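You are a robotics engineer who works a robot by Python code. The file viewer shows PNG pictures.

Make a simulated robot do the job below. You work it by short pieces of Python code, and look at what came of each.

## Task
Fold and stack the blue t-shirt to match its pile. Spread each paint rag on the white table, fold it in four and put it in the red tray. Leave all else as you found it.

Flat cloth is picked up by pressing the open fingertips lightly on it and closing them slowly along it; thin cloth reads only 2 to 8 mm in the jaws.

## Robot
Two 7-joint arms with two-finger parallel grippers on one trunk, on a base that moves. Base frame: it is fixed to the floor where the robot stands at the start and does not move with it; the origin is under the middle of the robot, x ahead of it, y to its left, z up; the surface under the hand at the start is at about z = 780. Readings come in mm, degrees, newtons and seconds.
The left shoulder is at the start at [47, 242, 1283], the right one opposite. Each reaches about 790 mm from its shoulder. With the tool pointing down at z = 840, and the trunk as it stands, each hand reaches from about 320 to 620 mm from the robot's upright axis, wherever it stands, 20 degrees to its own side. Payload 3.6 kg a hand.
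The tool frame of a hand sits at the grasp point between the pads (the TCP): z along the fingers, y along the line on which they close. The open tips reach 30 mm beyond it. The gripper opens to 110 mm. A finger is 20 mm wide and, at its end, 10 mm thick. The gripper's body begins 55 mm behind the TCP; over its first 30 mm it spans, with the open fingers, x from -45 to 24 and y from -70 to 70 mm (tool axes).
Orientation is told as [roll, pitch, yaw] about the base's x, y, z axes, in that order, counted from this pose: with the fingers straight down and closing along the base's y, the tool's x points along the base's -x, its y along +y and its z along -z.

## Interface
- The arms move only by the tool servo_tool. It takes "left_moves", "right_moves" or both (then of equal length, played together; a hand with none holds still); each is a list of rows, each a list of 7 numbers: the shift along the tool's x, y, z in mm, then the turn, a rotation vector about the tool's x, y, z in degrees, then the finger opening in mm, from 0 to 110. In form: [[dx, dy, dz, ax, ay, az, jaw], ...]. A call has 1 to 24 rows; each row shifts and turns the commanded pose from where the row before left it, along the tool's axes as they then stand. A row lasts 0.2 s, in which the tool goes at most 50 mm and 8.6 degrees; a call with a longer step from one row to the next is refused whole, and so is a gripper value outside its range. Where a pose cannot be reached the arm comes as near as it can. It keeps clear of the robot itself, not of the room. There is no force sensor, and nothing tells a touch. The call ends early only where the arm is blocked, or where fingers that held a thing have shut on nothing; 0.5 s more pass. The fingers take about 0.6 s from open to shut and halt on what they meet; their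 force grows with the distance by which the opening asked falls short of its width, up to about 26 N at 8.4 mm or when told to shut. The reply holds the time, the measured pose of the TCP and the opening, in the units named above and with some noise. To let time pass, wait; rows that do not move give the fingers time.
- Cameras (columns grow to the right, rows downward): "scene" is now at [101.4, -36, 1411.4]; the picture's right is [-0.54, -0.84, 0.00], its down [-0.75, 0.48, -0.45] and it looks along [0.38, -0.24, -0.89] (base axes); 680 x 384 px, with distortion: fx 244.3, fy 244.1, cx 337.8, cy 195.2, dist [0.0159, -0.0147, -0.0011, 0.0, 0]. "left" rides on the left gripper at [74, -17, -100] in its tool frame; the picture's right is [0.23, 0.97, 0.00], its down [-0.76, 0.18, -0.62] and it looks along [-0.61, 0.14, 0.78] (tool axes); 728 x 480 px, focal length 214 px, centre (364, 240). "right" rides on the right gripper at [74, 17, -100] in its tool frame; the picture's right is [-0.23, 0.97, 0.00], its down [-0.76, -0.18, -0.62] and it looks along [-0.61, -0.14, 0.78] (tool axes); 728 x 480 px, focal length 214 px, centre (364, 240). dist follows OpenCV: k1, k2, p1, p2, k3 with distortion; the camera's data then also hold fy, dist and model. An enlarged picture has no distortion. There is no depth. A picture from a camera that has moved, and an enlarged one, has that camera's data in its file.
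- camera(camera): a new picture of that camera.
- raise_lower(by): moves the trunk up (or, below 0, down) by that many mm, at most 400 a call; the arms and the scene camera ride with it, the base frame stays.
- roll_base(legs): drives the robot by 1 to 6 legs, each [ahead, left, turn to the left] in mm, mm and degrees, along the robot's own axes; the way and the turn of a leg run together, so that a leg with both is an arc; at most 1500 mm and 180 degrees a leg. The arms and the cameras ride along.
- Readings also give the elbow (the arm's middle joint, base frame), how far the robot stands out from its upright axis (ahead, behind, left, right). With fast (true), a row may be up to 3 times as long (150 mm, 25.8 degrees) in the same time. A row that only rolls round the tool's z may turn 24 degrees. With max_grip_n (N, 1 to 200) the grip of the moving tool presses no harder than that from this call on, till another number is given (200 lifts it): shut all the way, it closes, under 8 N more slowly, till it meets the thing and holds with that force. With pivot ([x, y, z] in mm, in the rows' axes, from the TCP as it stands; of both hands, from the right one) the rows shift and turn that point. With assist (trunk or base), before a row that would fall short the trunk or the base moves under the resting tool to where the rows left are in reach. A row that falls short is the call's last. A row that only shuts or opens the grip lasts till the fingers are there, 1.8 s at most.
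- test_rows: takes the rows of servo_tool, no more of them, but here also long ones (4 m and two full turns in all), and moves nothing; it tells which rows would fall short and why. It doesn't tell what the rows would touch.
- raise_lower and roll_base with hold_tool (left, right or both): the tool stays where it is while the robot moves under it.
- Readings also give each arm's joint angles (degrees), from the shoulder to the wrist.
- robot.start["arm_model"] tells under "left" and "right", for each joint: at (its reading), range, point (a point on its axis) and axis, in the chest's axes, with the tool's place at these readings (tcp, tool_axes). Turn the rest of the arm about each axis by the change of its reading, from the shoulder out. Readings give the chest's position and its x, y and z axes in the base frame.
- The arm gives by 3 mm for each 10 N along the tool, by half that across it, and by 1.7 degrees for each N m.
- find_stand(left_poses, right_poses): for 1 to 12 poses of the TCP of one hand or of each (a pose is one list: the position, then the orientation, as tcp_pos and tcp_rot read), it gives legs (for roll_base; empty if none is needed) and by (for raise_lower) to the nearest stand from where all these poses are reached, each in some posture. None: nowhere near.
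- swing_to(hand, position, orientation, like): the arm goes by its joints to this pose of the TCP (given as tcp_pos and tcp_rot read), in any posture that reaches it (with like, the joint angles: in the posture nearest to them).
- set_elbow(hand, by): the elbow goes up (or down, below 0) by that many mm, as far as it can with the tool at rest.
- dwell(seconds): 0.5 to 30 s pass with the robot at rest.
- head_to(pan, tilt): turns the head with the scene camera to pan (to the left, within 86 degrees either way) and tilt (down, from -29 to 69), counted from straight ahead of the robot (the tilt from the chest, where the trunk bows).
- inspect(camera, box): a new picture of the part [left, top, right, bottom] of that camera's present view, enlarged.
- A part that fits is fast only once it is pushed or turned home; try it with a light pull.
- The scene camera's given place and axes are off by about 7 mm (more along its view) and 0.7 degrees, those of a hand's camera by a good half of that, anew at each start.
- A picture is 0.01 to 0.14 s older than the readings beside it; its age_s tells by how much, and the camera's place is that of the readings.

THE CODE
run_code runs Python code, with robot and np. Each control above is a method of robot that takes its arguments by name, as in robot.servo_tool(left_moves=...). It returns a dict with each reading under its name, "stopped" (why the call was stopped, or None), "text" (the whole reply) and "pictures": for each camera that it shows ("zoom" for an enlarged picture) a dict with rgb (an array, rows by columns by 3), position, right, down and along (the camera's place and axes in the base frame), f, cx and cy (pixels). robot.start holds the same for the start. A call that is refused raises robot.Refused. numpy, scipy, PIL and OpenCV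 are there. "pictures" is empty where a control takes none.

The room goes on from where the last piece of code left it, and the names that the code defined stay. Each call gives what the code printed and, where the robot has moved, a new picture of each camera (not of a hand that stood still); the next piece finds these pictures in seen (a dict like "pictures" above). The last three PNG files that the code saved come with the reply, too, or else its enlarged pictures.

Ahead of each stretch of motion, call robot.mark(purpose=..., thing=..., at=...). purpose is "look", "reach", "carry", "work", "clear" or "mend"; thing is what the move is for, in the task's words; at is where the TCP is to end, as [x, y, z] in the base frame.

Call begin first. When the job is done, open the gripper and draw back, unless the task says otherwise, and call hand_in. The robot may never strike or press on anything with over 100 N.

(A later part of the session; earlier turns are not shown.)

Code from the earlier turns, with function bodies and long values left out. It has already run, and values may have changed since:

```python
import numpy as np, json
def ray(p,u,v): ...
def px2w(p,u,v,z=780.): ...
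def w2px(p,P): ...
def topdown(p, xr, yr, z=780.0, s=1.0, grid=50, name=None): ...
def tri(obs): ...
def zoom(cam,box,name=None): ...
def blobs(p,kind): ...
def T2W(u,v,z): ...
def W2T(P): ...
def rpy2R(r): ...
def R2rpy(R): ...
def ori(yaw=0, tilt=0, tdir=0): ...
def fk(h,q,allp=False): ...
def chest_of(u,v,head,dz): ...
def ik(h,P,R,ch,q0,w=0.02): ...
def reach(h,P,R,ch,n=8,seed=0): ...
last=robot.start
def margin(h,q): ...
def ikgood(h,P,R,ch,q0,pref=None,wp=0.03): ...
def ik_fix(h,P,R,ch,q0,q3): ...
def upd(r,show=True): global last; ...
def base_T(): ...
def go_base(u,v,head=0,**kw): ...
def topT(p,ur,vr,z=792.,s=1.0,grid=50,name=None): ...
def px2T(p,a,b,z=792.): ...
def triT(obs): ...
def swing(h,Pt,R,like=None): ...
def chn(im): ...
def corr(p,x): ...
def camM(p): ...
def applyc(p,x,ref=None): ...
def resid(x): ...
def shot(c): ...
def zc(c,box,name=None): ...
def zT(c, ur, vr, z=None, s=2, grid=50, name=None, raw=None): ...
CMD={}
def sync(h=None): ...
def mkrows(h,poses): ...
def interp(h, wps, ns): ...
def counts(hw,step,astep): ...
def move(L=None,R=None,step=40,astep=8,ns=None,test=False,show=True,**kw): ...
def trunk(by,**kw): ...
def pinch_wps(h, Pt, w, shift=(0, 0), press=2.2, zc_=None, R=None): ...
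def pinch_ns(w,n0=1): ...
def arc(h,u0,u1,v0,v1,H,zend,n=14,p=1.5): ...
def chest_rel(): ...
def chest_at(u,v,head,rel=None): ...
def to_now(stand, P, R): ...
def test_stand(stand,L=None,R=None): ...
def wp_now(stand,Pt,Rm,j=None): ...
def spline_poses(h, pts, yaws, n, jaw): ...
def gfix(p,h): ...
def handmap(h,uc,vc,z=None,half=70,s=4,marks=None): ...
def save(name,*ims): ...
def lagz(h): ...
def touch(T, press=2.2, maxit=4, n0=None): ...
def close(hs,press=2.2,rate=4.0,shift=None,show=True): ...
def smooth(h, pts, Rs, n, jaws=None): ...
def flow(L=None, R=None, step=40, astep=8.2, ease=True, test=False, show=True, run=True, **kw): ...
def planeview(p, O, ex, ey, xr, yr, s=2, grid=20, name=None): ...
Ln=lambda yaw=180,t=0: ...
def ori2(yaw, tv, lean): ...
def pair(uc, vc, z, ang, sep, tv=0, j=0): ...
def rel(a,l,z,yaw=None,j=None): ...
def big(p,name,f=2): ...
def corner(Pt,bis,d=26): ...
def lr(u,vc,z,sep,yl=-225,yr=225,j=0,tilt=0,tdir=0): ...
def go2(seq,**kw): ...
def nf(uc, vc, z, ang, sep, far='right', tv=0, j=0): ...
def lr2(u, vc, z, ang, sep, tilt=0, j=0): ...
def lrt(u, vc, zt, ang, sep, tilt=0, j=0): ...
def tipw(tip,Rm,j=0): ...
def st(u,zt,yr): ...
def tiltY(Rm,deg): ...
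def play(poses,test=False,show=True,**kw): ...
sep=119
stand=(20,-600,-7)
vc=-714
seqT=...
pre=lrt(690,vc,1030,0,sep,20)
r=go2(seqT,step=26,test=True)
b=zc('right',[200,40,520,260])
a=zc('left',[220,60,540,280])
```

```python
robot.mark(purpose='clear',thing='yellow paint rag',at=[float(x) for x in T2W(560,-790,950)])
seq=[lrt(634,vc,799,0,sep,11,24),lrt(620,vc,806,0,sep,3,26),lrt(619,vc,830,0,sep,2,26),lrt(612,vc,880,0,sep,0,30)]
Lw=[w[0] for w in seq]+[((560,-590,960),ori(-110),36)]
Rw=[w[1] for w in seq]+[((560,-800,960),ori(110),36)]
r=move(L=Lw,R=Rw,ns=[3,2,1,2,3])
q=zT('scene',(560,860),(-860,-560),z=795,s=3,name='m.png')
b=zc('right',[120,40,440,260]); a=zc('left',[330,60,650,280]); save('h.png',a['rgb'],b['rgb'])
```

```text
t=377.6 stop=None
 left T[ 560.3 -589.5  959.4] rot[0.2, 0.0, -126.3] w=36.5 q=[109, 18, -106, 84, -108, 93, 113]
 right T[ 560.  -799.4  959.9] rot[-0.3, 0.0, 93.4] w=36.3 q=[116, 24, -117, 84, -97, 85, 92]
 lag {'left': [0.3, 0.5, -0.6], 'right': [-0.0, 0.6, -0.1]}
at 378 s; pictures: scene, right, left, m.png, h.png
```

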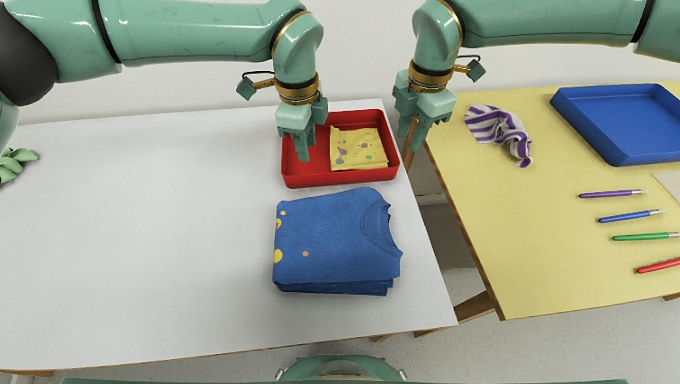

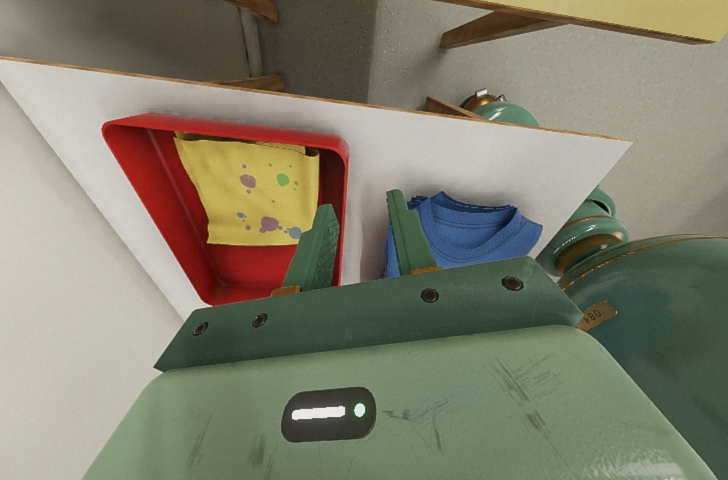

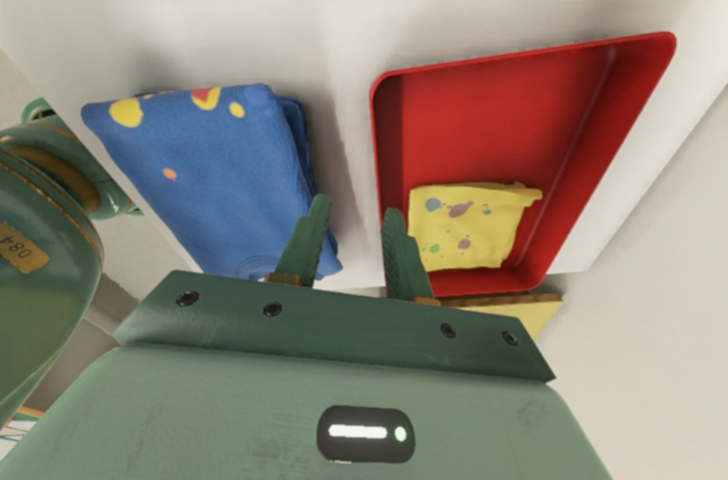

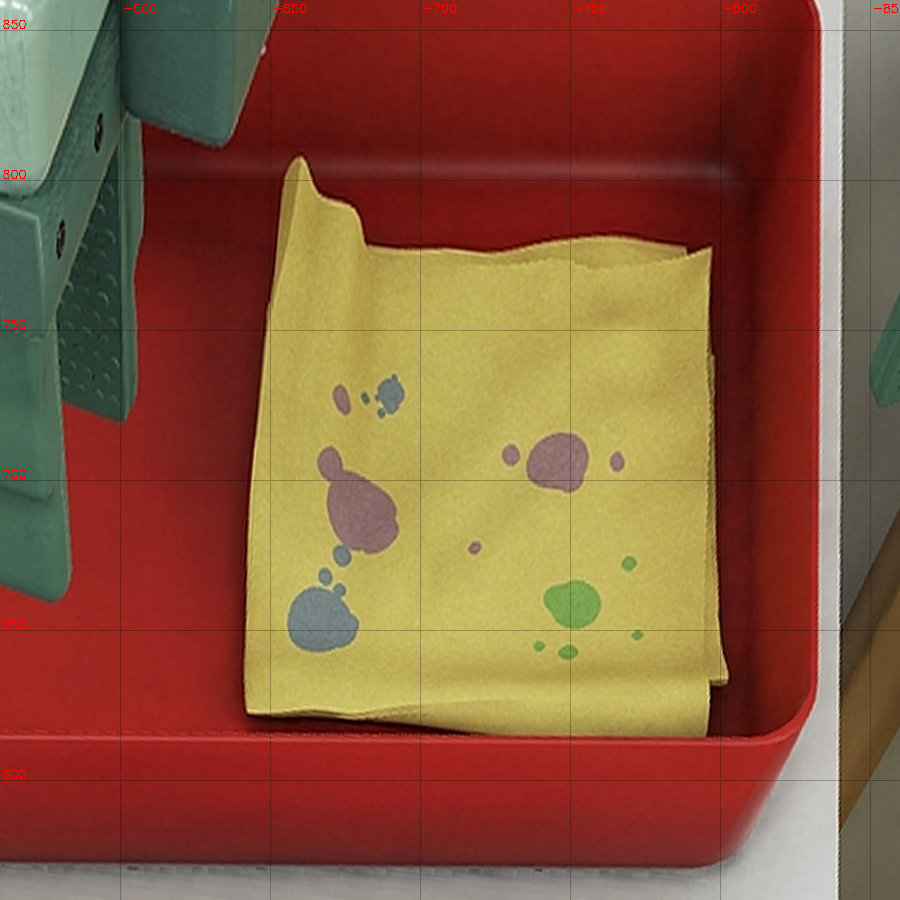

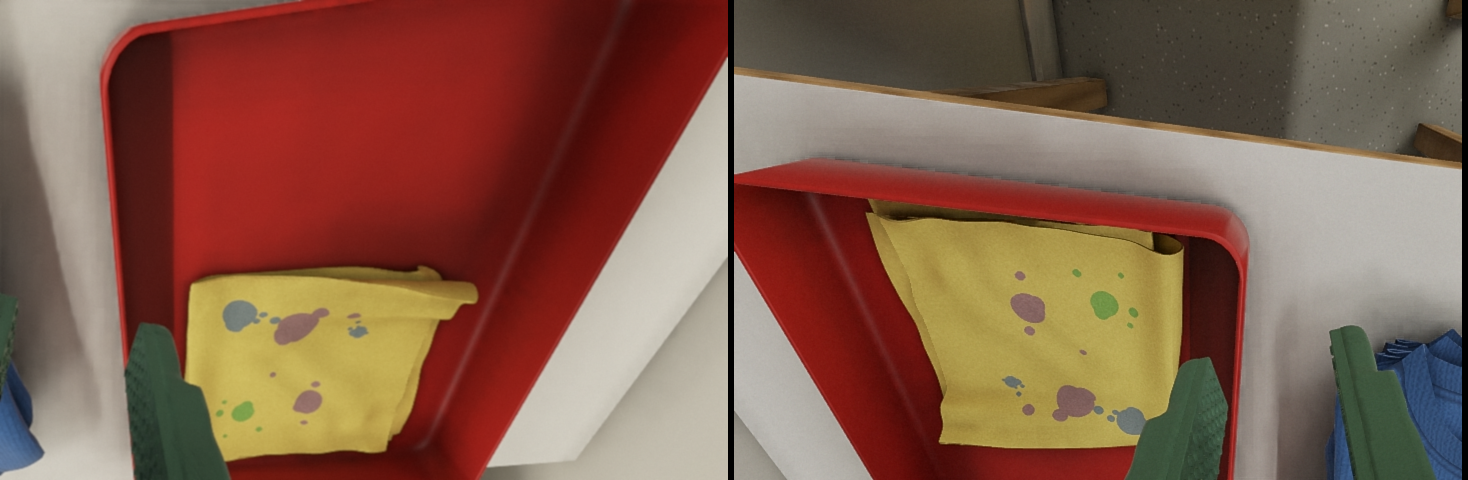

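```python
print('bottom half end',px2T(a,428,268,792),'top',px2T(a,476,295,810))
robot.mark(purpose='reach',thing='pink paint rag',at=[float(x) for x in T2W(440,470,814)])
go_base(10,270,4); sync()
q=zT('scene',(360,760),(330,690),z=790,s=2.5,name='m.png',raw='q.png')
```

```text
bottom half end [ 761.7 -651.7  792. ] top [ 781.8 -662.9  810. ]
t=382.4 stop=None
 left T[538.2 368.5 959.6] rot[0.1, -0.1, -116.4] w=36.5 q=[109, 18, -106, 84, -108, 93, 113]
 right T[574.5 161.8 959.8] rot[-0.3, 0.0, 103.2] w=36.3 q=[116, 24, -117, 84, -97, 85, 92]
base [ 11.7 267.3   3.7] [620.0, 320.0, 380.0, 420.0]
at 382 s; pictures: scene, right, left, q.png, m.png
```

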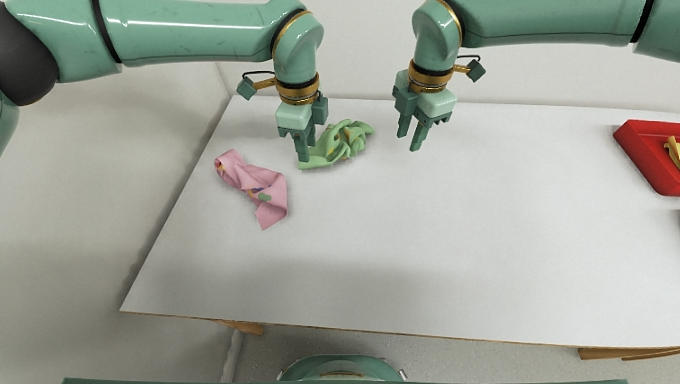

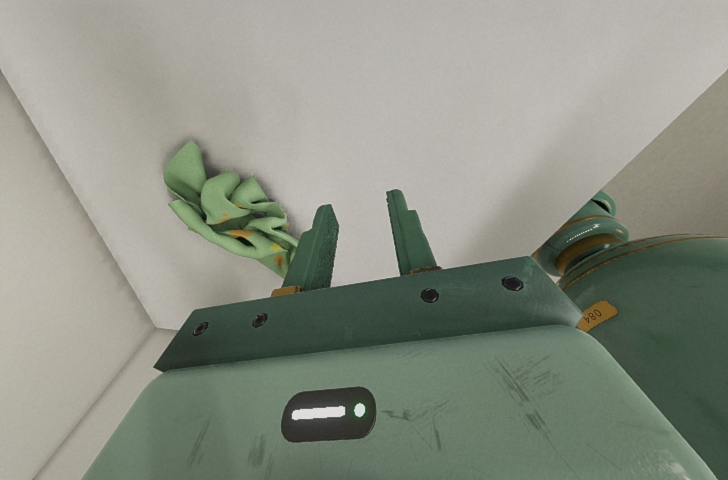

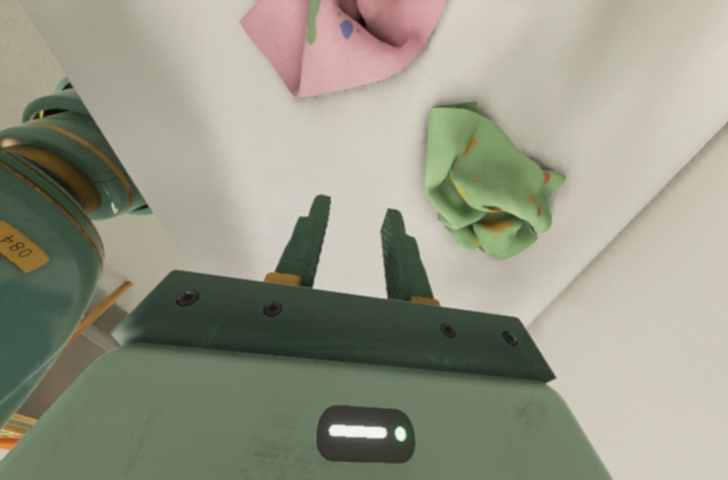

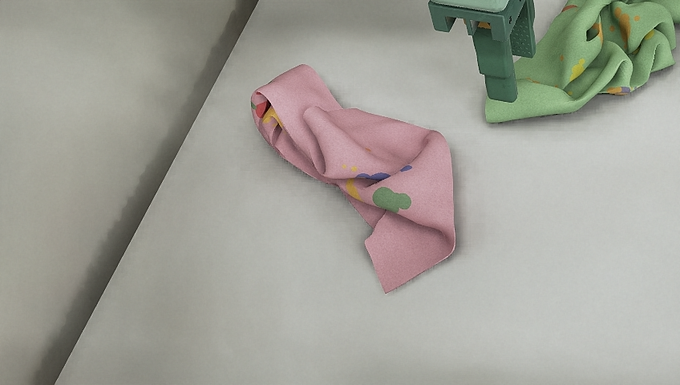

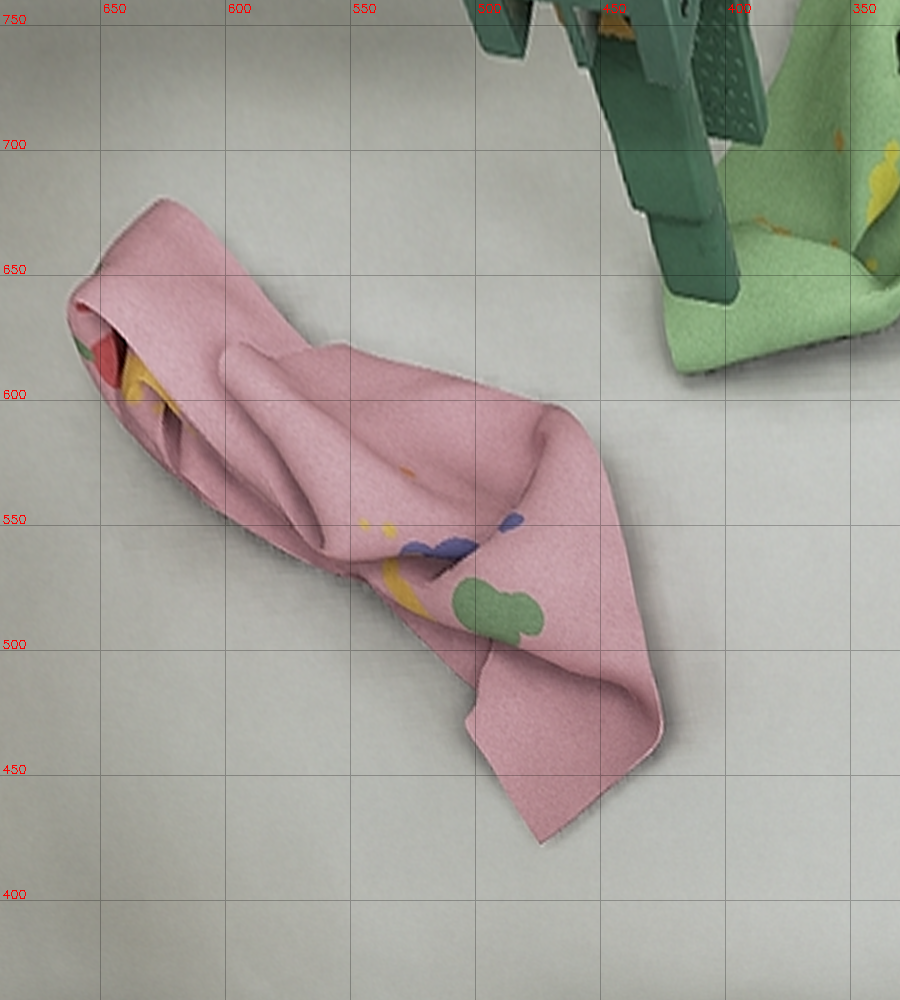

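```python
q=zc('scene',[235,165,315,235],'q.png'); a=zc('left',[220,0,460,130],'a.png')
g1=zc('left',[405,85,585,275]); g2=zc('right',[150,130,310,290]); save('g.png',g1['rgb'],g2['rgb'])
```

```text
at 382 s; pictures: q.png, a.png, g.png
```

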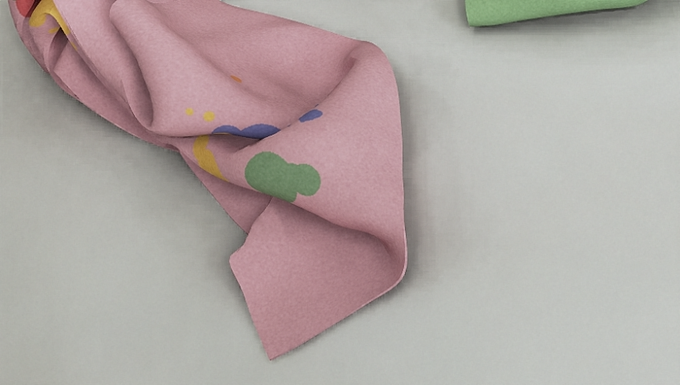

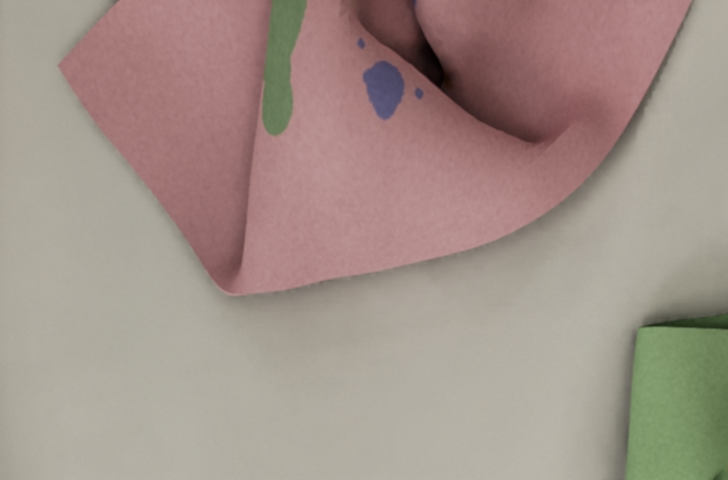

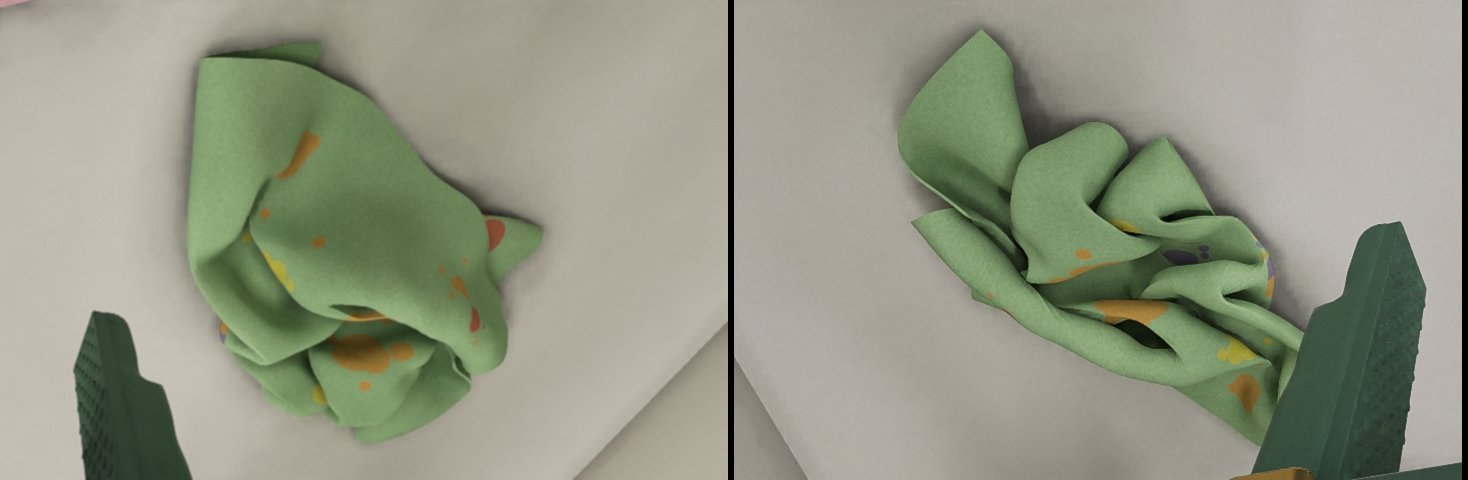

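```python
C,res=triT([(q,270,359),(a,59,67)]); print(C,res, px2T(q,270,359,785),px2T(q,230,260,788),px2T(q,402,279,795))
Pp=corner(C,-9,26); print(Pp)
robot.mark(purpose='reach',thing='pink paint rag',at=[float(x) for x in T2W(*Pp,814)])
r=flow(L=[((485,440,915),ori(-160),36),((*Pp,862),ori(-189),36)],test=True)
m=handmap('left',Pp[0]+10,Pp[1],z=785,marks=[Pp,C[:2]]); save('h.png',m)
```

```text
[425.6 474.2 785.2] [1.5 1.5] [425.4 475.8 785. ] [471.  504.1 788. ] [461.9 423.8 795. ]
(np.float64(451.2798968554736), np.float64(470.132703908954))
every row is in reach
STOPPED stopped in row 11 (left hand): the arm was blocked; the commanded pose is now the measured one | time: 385.0
left_tcp_pos: [582.7, 292.8, 903.9]
left_tcp_rot: [-0.1, 0.1, 175.1]
left_width: 36.5
left_joint angles: [109.3, 33.6, -115.0, 105.4, -110.7, 81.7, 54.3]
left_elbow: [518.1, 556.9, 1196.1]
right_tcp_pos: [596.0, -9.8, 959.9]
right_tcp_rot: [-0.3, -0.1, 103.2]
right_width: 36.3
right_joint angles: [115.8, 24.3, -117.3, 83.8, -97.2, 85.1, 92.3]
right_elbow: [364.9, -165.9, 1231.0]
left j
t=385.0 stop=stopped in row 11 (left hand): the arm was blocked; the commanded pose is now the measured one
 left T[475.5 446.2 903.9] rot[-0.1, 0.1, 175.1] w=36.5 q=[109, 34, -115, 105, -111, 82, 54]
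 right T[574.2 159.9 959.9] rot[-0.3, -0.1, 103.2] w=36.3 q=[116, 24, -117, 84, -97, 85, 92]
 lag {'left': [0.0, 0.0, 0.0]}
at 385 s; pictures: scene, left, h.png
```

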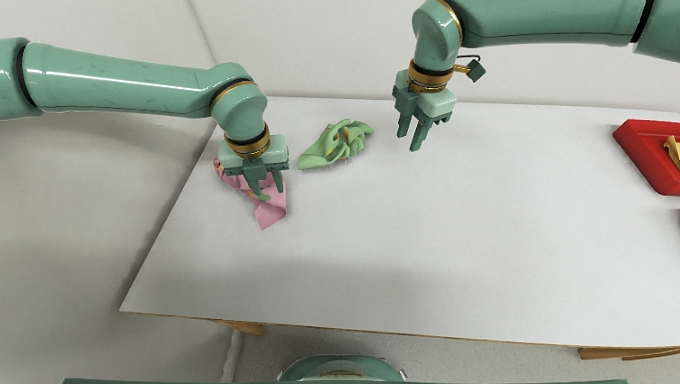

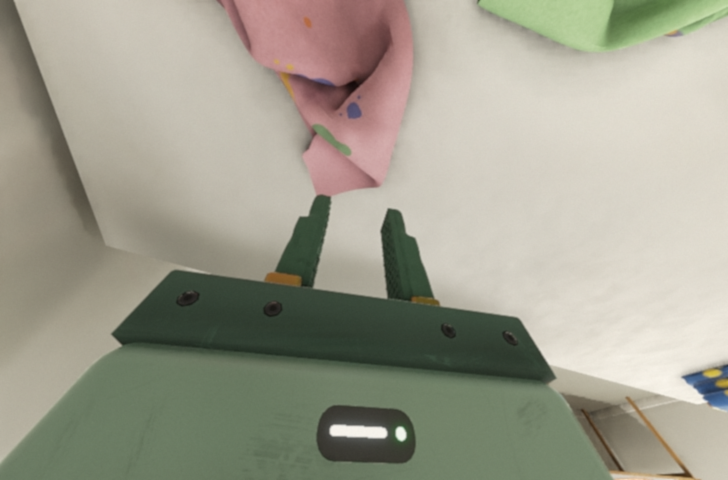

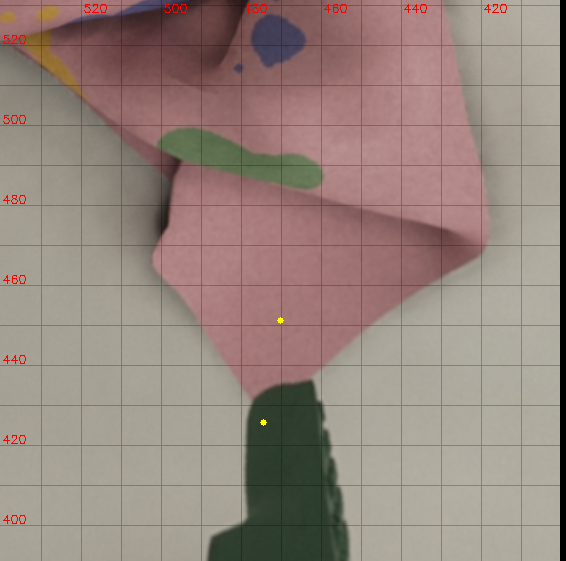

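```python
print(r['text']); print('elbow T',W2T(last['left_elbow']).round(0), base_T())
s_=shot('scene'); big(s_,'s.png',2); l_=shot('left')
# wall / floor line from the scene camera
for (x,y) in [(232,365),(238,340)]: print(px2T(s_,x,y,0))
```

```text
time: 385.0
left_tcp_pos: [582.7, 292.8, 903.9]
left_tcp_rot: [-0.1, 0.1, 175.1]
left_width: 36.5
left_joint angles: [109.3, 33.6, -115.0, 105.4, -110.7, 81.7, 54.3]
left_elbow: [518.1, 556.9, 1196.1]
right_tcp_pos: [596.0, -9.8, 959.9]
right_tcp_rot: [-0.3, -0.1, 103.2]
right_width: 36.3
right_joint angles: [115.8, 24.3, -117.3, 83.8, -97.2, 85.1, 92.3]
right_elbow: [364.9, -165.9, 1231.0]
left joints allow a turn about the tool's z of: [230.0, -150.0]
trunk travel left (down, up): [-279.0, 484.0]
robot x, y, heading: [87.0, 252.5, -12.9]
stands out: [620.0, 320.0, 460.0, 430.0]
chest position: [145.1, 239.9, 1165.3]
chest axes: [[0.9603, -0.2228, -0.1681], [0.2261, 0.9741, 0.0007], [0.1636, -0.0387, 0.9858]]
head pan, tilt: [-0.1, 55.0]
stopped in row 11 (left hand): the arm was blocked; the commanded pose is now the measured one
elbow T [ 339.  681. 1196.] (np.float64(11.70344239579232), np.float64(266.81131804346), 3.5999999999999996)
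[149.4 754.5   0. ]
[244.4 756.2   0. ]
at 385 s; pictures: s.png
```

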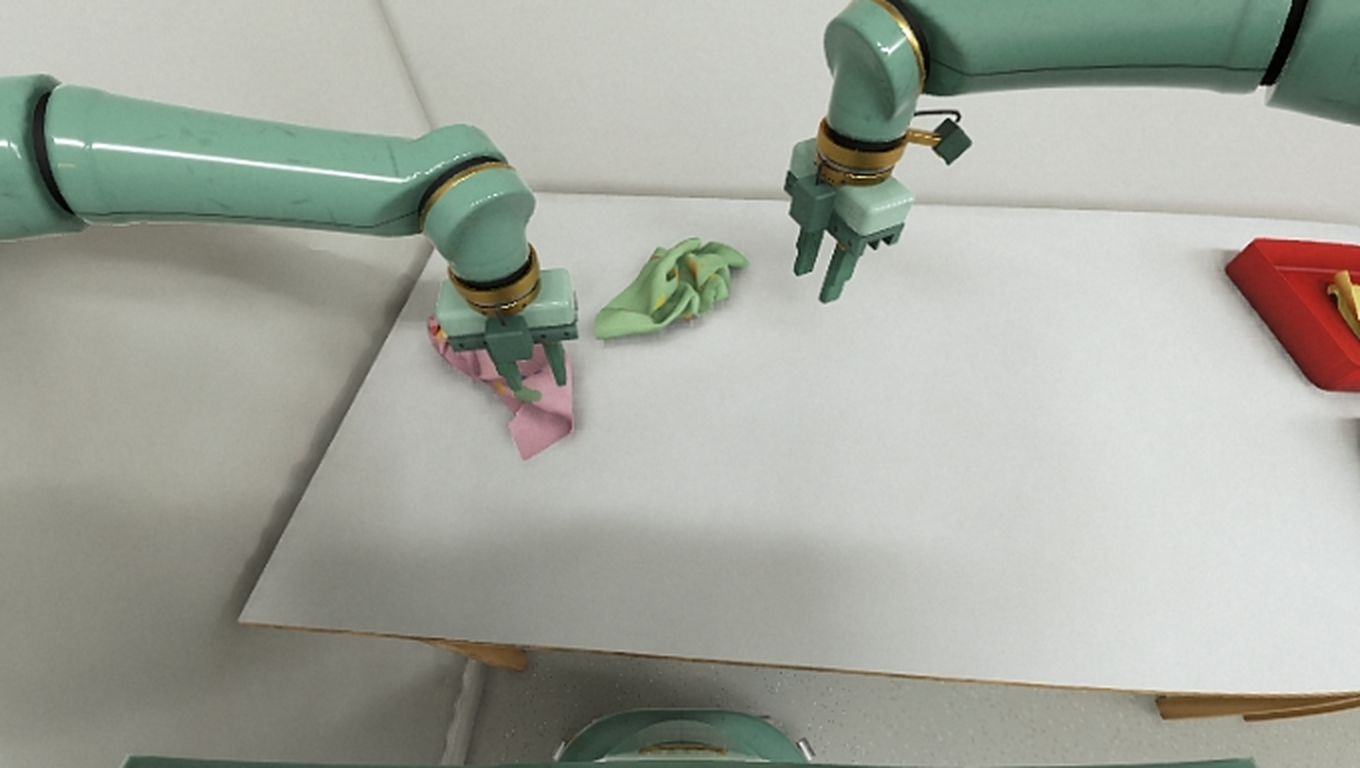

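```python
robot.mark(purpose='mend',thing='pink paint rag',at=[float(x) for x in last['left_tcp_pos']])
go_base(12,40,0,hold_tool='left'); sync(); print('elbow',W2T(last['left_elbow']).round(0))
a=gfix(zT('left',(400,540),(400,540),z=785,s=1,grid=0),'left')
m=handmap('left',461,470,z=785,marks=[Pp,C[:2]]); save('h.png',m)
q=zT('scene',(360,600),(380,620),z=785,s=2.5,name='m.png')
```

```text
t=390.3 stop=None
 left T[474.6 449.3 903.9] rot[0.2, 0.1, 175.5] w=36.5 q=[118, 68, -126, 102, -111, 83, 19]
 right T[566.5 -98.5 960.1] rot[-0.3, 0.0, 99.8] w=36.3 q=[116, 24, -117, 84, -97, 85, 92]
base [ 7.8 43.6  0.2] [620.0, 320.0, 600.0, 430.0]
elbow [ 226.  566. 1189.]
at 390 s; pictures: scene, right, left, h.png, m.png
```

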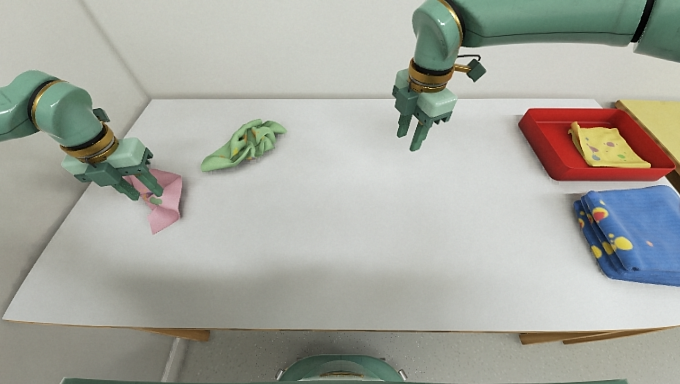

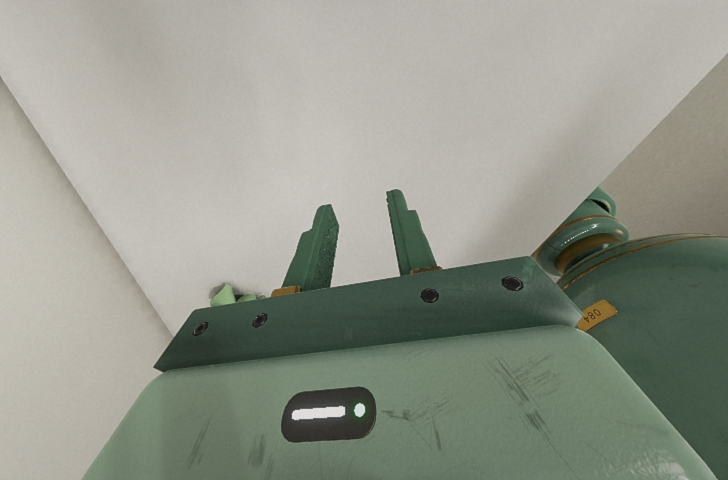

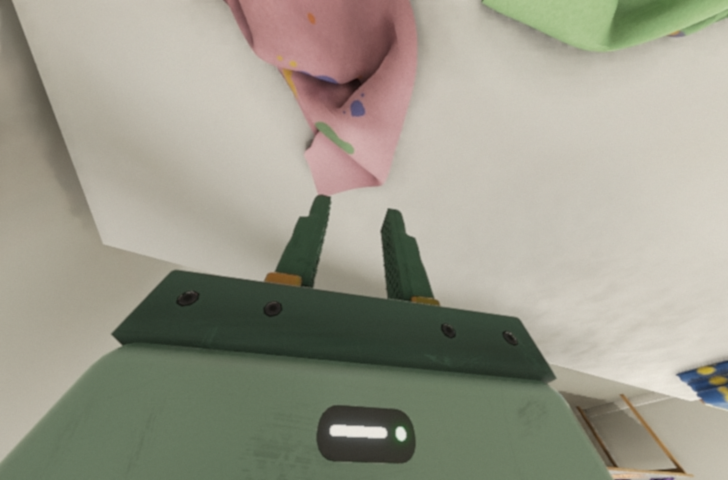

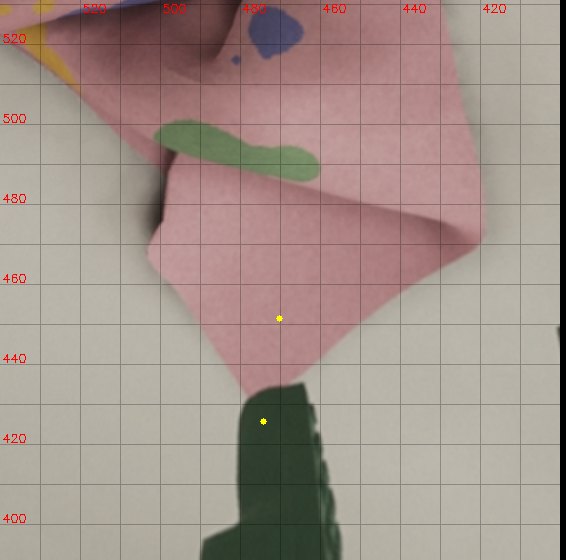

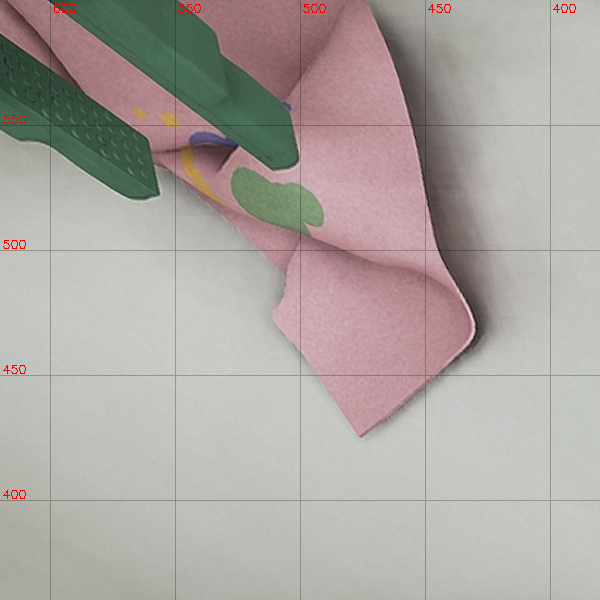

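```python
robot.mark(purpose='reach',thing='pink paint rag',at=[float(x) for x in T2W(451,471,814)])
flow(L=[((458,465,865),ori(-184),36),((451.5,471,836),ori(-189),36)],show=False)
z=touch({'left':(451.5,471,813.8,ori(-189),36)},press=3.2,n0=1)
r=close(['left'],press=3.2)
a=zc('left',[270,120,470,270],'a.png')
```

```text
z {'left': 813.6} lag {'left': np.float64(3.4)}
t=396.9 stop=None
 left T[452.4 470.4 813.6] rot[-0.1, 0.0, 154.2] w=2.7 q=[102, 70, -122, 98, -114, 71, 1]
 right T[566.1 -99.  960.3] rot[-0.3, 0.0, 99.8] w=36.3 q=[116, 24, -117, 84, -97, 85, 92]
 lag {'left': [0.9, -0.6, 2.3]}
at 397 s; pictures: scene, left, a.png
```

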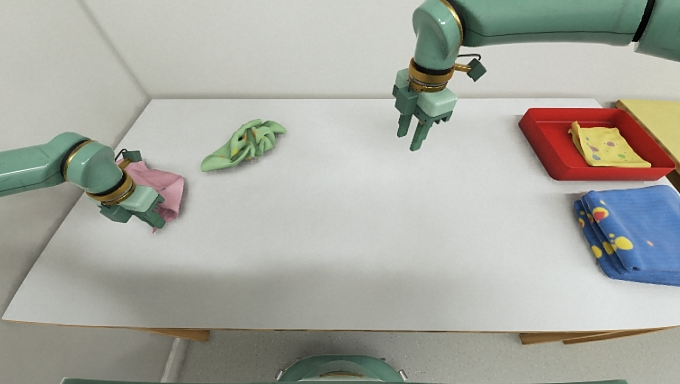

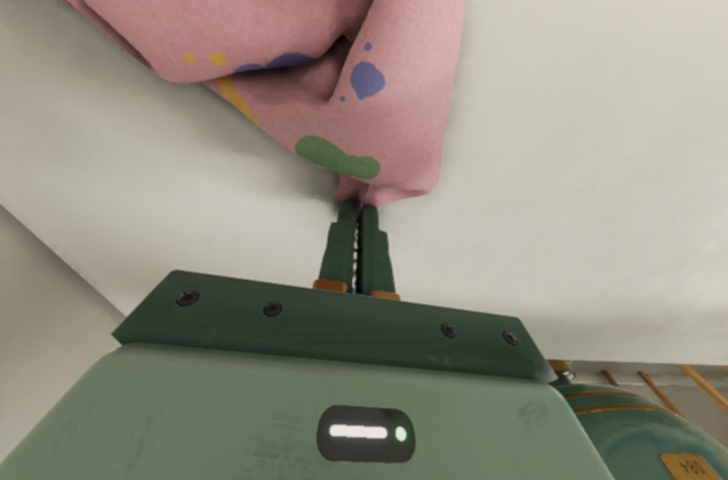

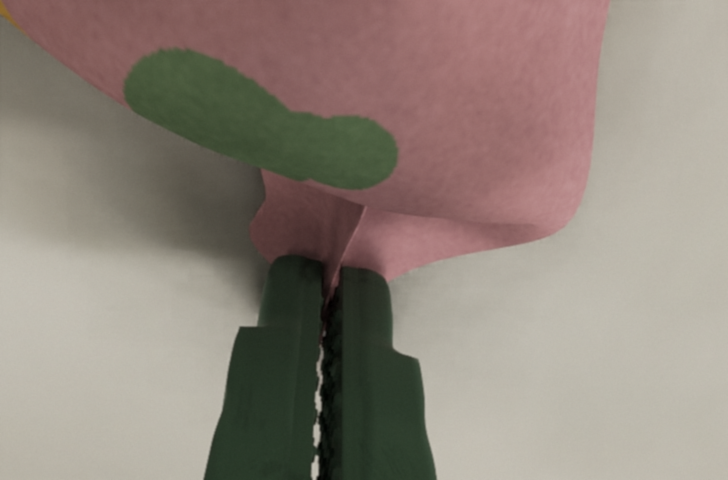

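```python
robot.mark(purpose='work',thing='pink paint rag',at=[float(x) for x in T2W(478,170,1262)])
RRh=ori(90,85,90)
Lw=[((451,468,900),ori(-187),0),((450,430,1080),ori(-165,3),0),((465,300,1230),ori(-130,9),0),((478,170,1262),ori(-100,12),0)]
Rw=[((560,-100,965),ori(108,8,90),36),((535,-102,980),ori(102,35,90),34),((505,-95,1000),ori(95,65,90),32),((485,-80,1010),RRh,30)]
r=flow(L=Lw,R=Rw,test=True,step=36)
```

```text
every row is in reach
t=401.2 stop=None
 left T[ 478.1  168.7 1261.8] rot[11.7, 2.0, -116.2] w=2.7 q=[137, 29, -87, 90, -115, 132, 97]
 right T[ 485.3  -81.1 1010.4] rot[-0.8, -85.1, 74.5] w=30.2 q=[69, 57, -74, 102, -33, 54, 71]
 lag {'left': [0.1, -1.3, -0.2], 'right': [0.3, -1.1, 0.4]}
at 401 s; pictures: scene, right, left
```

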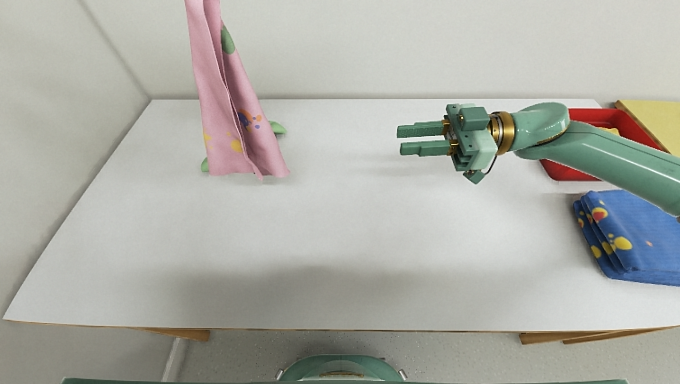

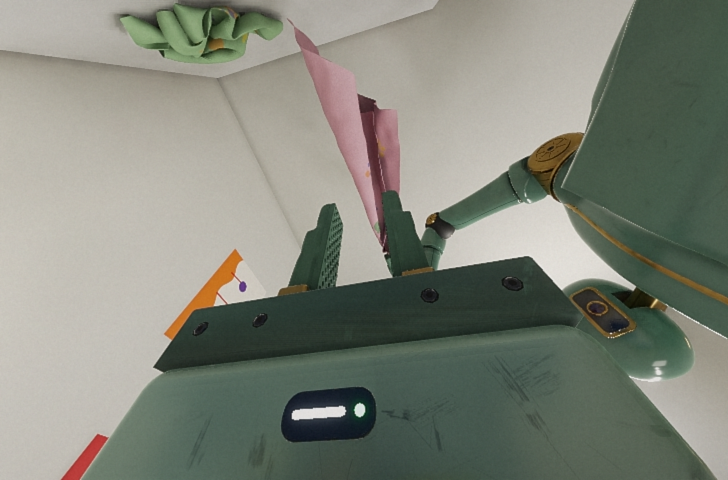

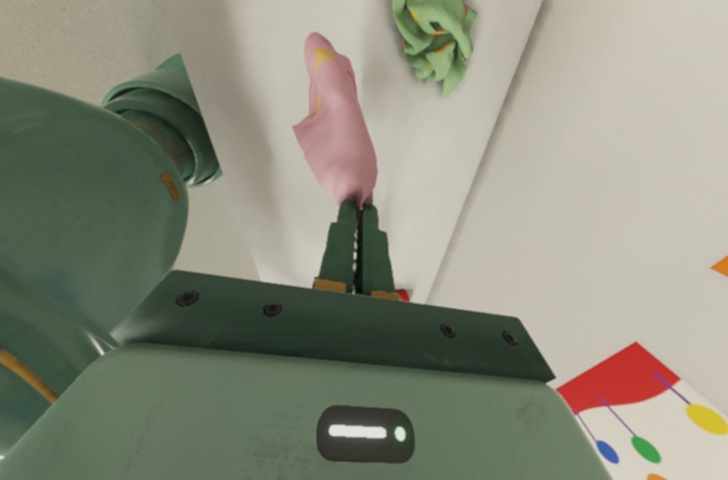

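```python
robot.dwell(seconds=1.0)
q=zc('scene',[140,20,400,200]); b=zc('right',[230,0,500,230]); a=zc('left',[230,10,480,220])
big(q,'q.png',2); big(b,'b.png',2); big(a,'a.png',2)
```

```text
at 407 s; pictures: scene, q.png, b.png, a.png
```

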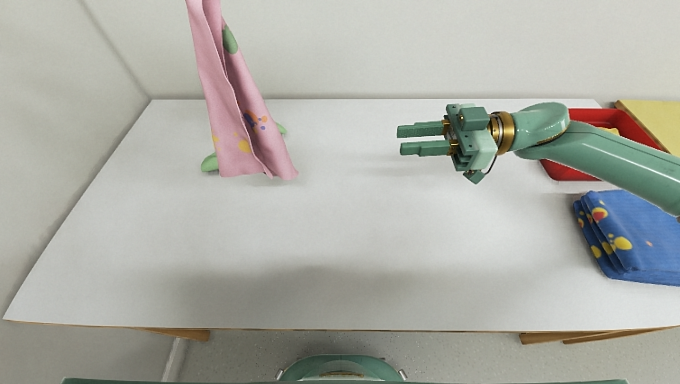

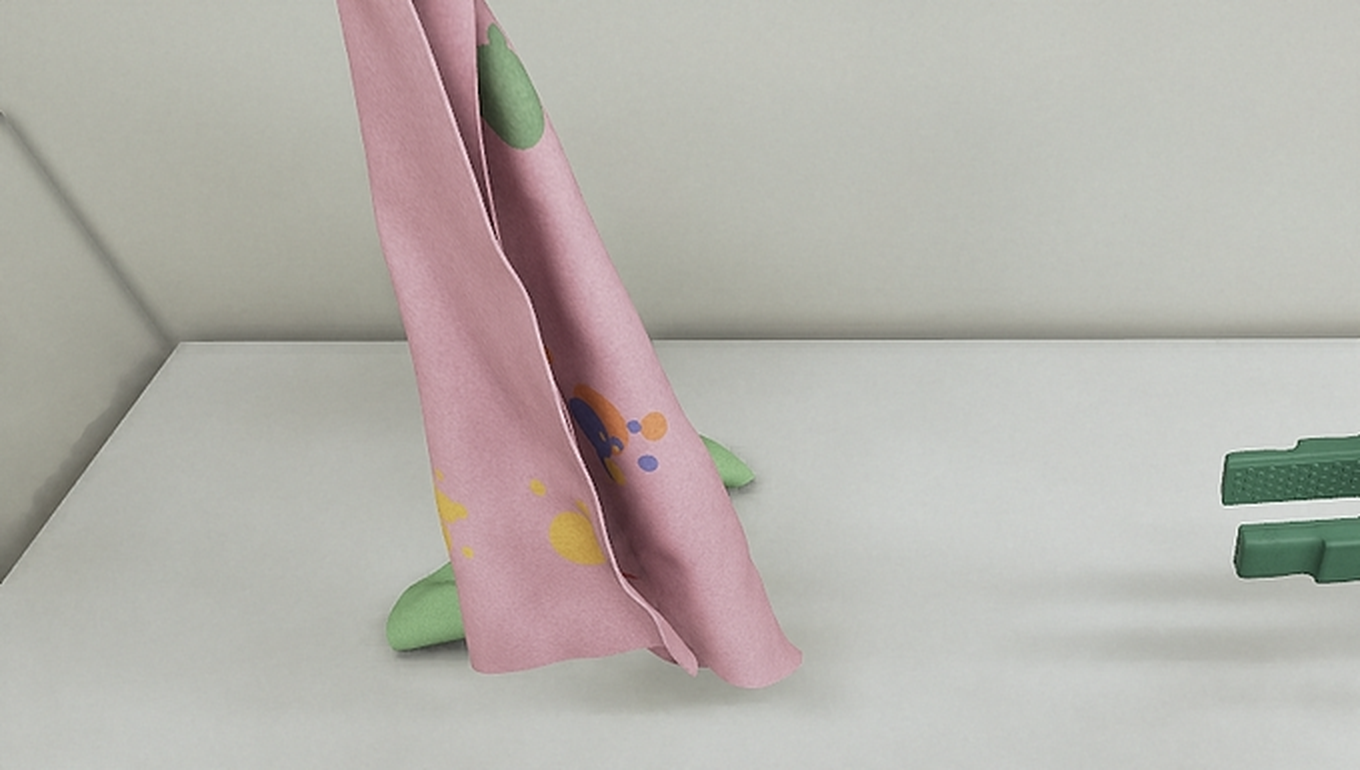

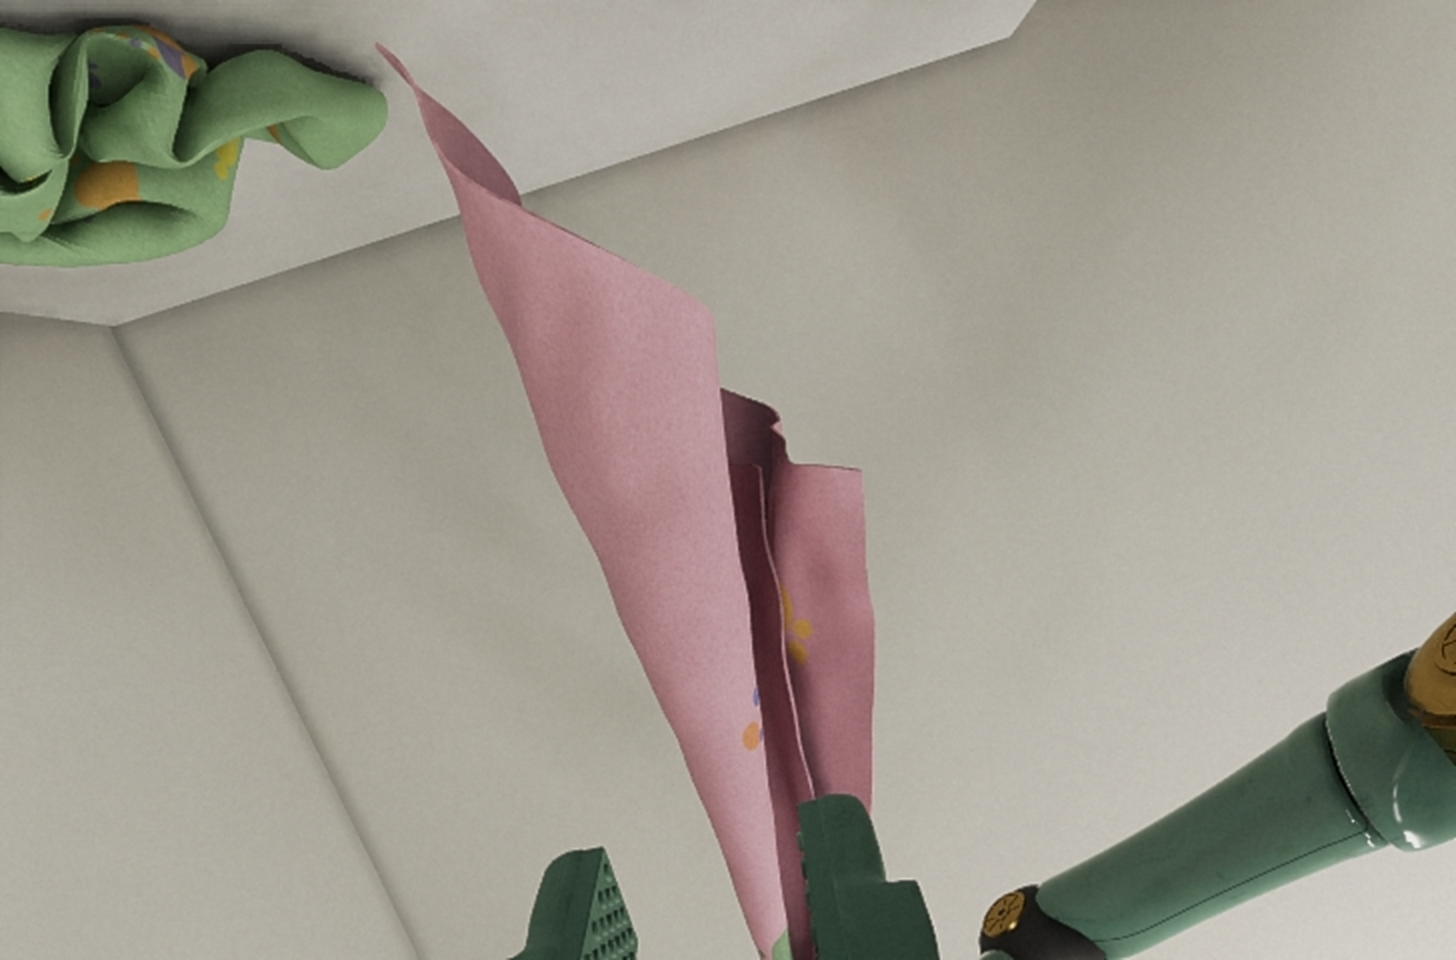

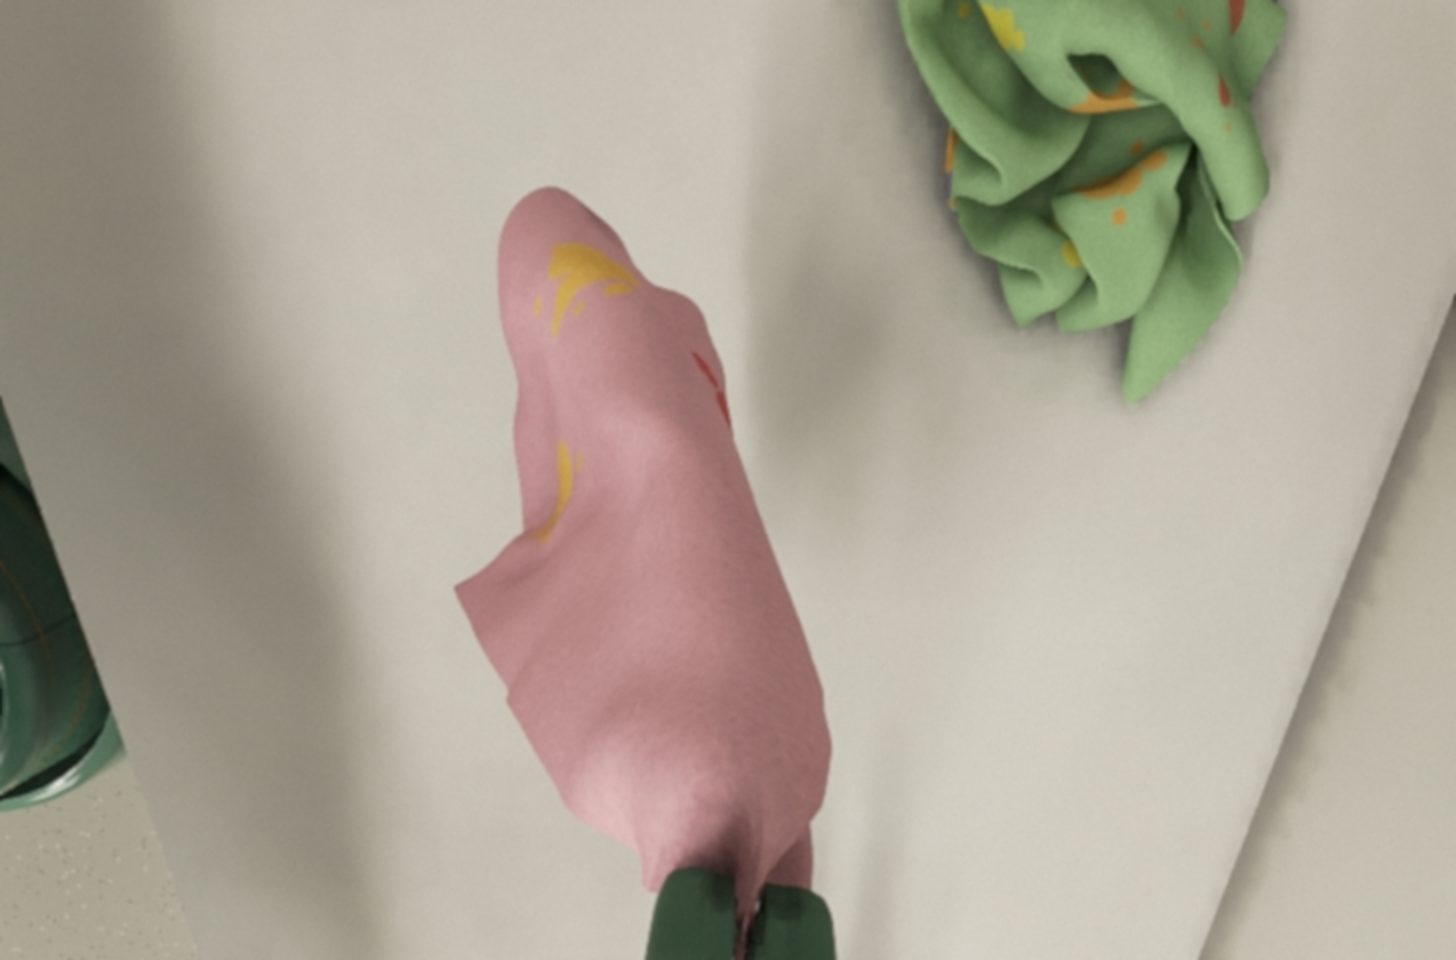

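```python
print('A',triT([(q,348,336),(b,430,235),(a,228,294)]), triT([(b,430,235),(a,228,294)]))
print('bend',triT([(q,331,322),(b,394,231),(a,264,266)]))
print('fold',triT([(q,237,334),(b,380,203),(a,275,94)]))
print('tail',triT([(q,400,328),(b,189,23)]))
print('B', triT([(b,380,233),(q,325,322)]))
```

```text
A (array([434.7, 154.5, 974.7]), array([5.7, 3.4, 3.2])) (array([432.3, 155.5, 971.8]), array([0.7, 0.7]))
bend (array([457.9, 172.6, 967.2]), array([3.9, 3.9, 0.1]))
fold (array([466.4, 263.3, 947.1]), array([1.7, 8.2, 7.5]))
tail (array([545.4, 140.4, 851.2]), array([6.1, 6.1]))
B (array([464.9, 179.5, 964.3]), array([0.5, 0.5]))
at 407 s; pictures: none, as the robot has not moved
```

```python
robot.mark(purpose='work',thing='pink paint rag',at=[float(x) for x in T2W(385,175,1245)])
n1,n2=8,15
s1=np.cumsum([0.4,0.8,1,1,1,1,1,1]); s1/=s1[-1]
P0=W2T(CMD['left'][0]); P1=np.array([385,175,1245.])
sm=lambda x:x*x*(3-2*x)
Lp=[]
for i,s in enumerate(s1):
    f=sm((i+1)/n1); Lp.append((T2W(*(P0+(P1-P0)*f)),ori(-100-56*s,12*(1-f)),0))
w=np.array([10,13,16,18,19,19,19,19,19,18,16,14,11,7,3.]); w*=(375-156)/w.sum()
for y in -156-np.cumsum(w): Lp.append((T2W(*P1),ori(y),0))
RRh=ori(112,85,112)
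Rp=interp('right',[((462,-30,985),RRh,30)],[10])
Rp+= [Rp[-1]]*(len(Lp)-len(Rp))
rt=robot.test_rows(left_moves=mkrows('left',Lp),right_moves=mkrows('right',Rp)); print(rt['text'])
print(np.round(np.linalg.norm(np.array(mkrows('left',Lp))[:,3:6],axis=1),1), mkrows('left',Lp)[12])
```

```text
every row is in reach
[ 3.2  6.4  8.   8.1  8.1  8.   7.9  7.8  9.9 12.9 15.9 17.8 18.8 18.8
 18.8 18.8 18.8 17.8 15.9 13.9 10.9  6.9  3. ] [0.0, 0.0, 0.0, 0.0, 0.0, 18.828, 0.0]
at 407 s; pictures: scene
```

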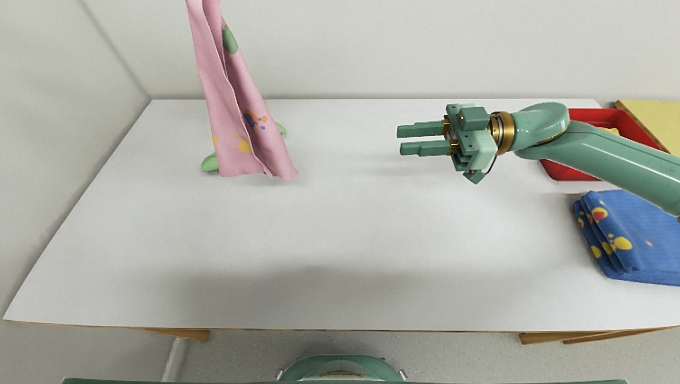

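```python
r=play({'left':Lp,'right':Rp})
robot.dwell(seconds=2.0)
q=zc('scene',[130,40,430,260]); b=zc('right',[230,0,500,230]); a=zc('left',[230,10,480,220])
big(q,'q.png',2); big(b,'b.png',2); big(a,'a.png',2)
```

```text
t=411.7 stop=None
 left T[ 384.5  174.1 1245.2] rot[0.2, -0.1, -31.3] w=2.7 q=[145, 34, -93, 104, -94, 128, -167]
 right T[461.9 -30.5 985.1] rot[-3.1, -85.2, 98.5] w=30.2 q=[73, 43, -80, 89, -43, 78, 61]
 lag {'left': [-0.5, -0.9, 0.2], 'right': [-0.1, -0.5, 0.1]}
at 414 s; pictures: scene, right, left, q.png, b.png, a.png
```

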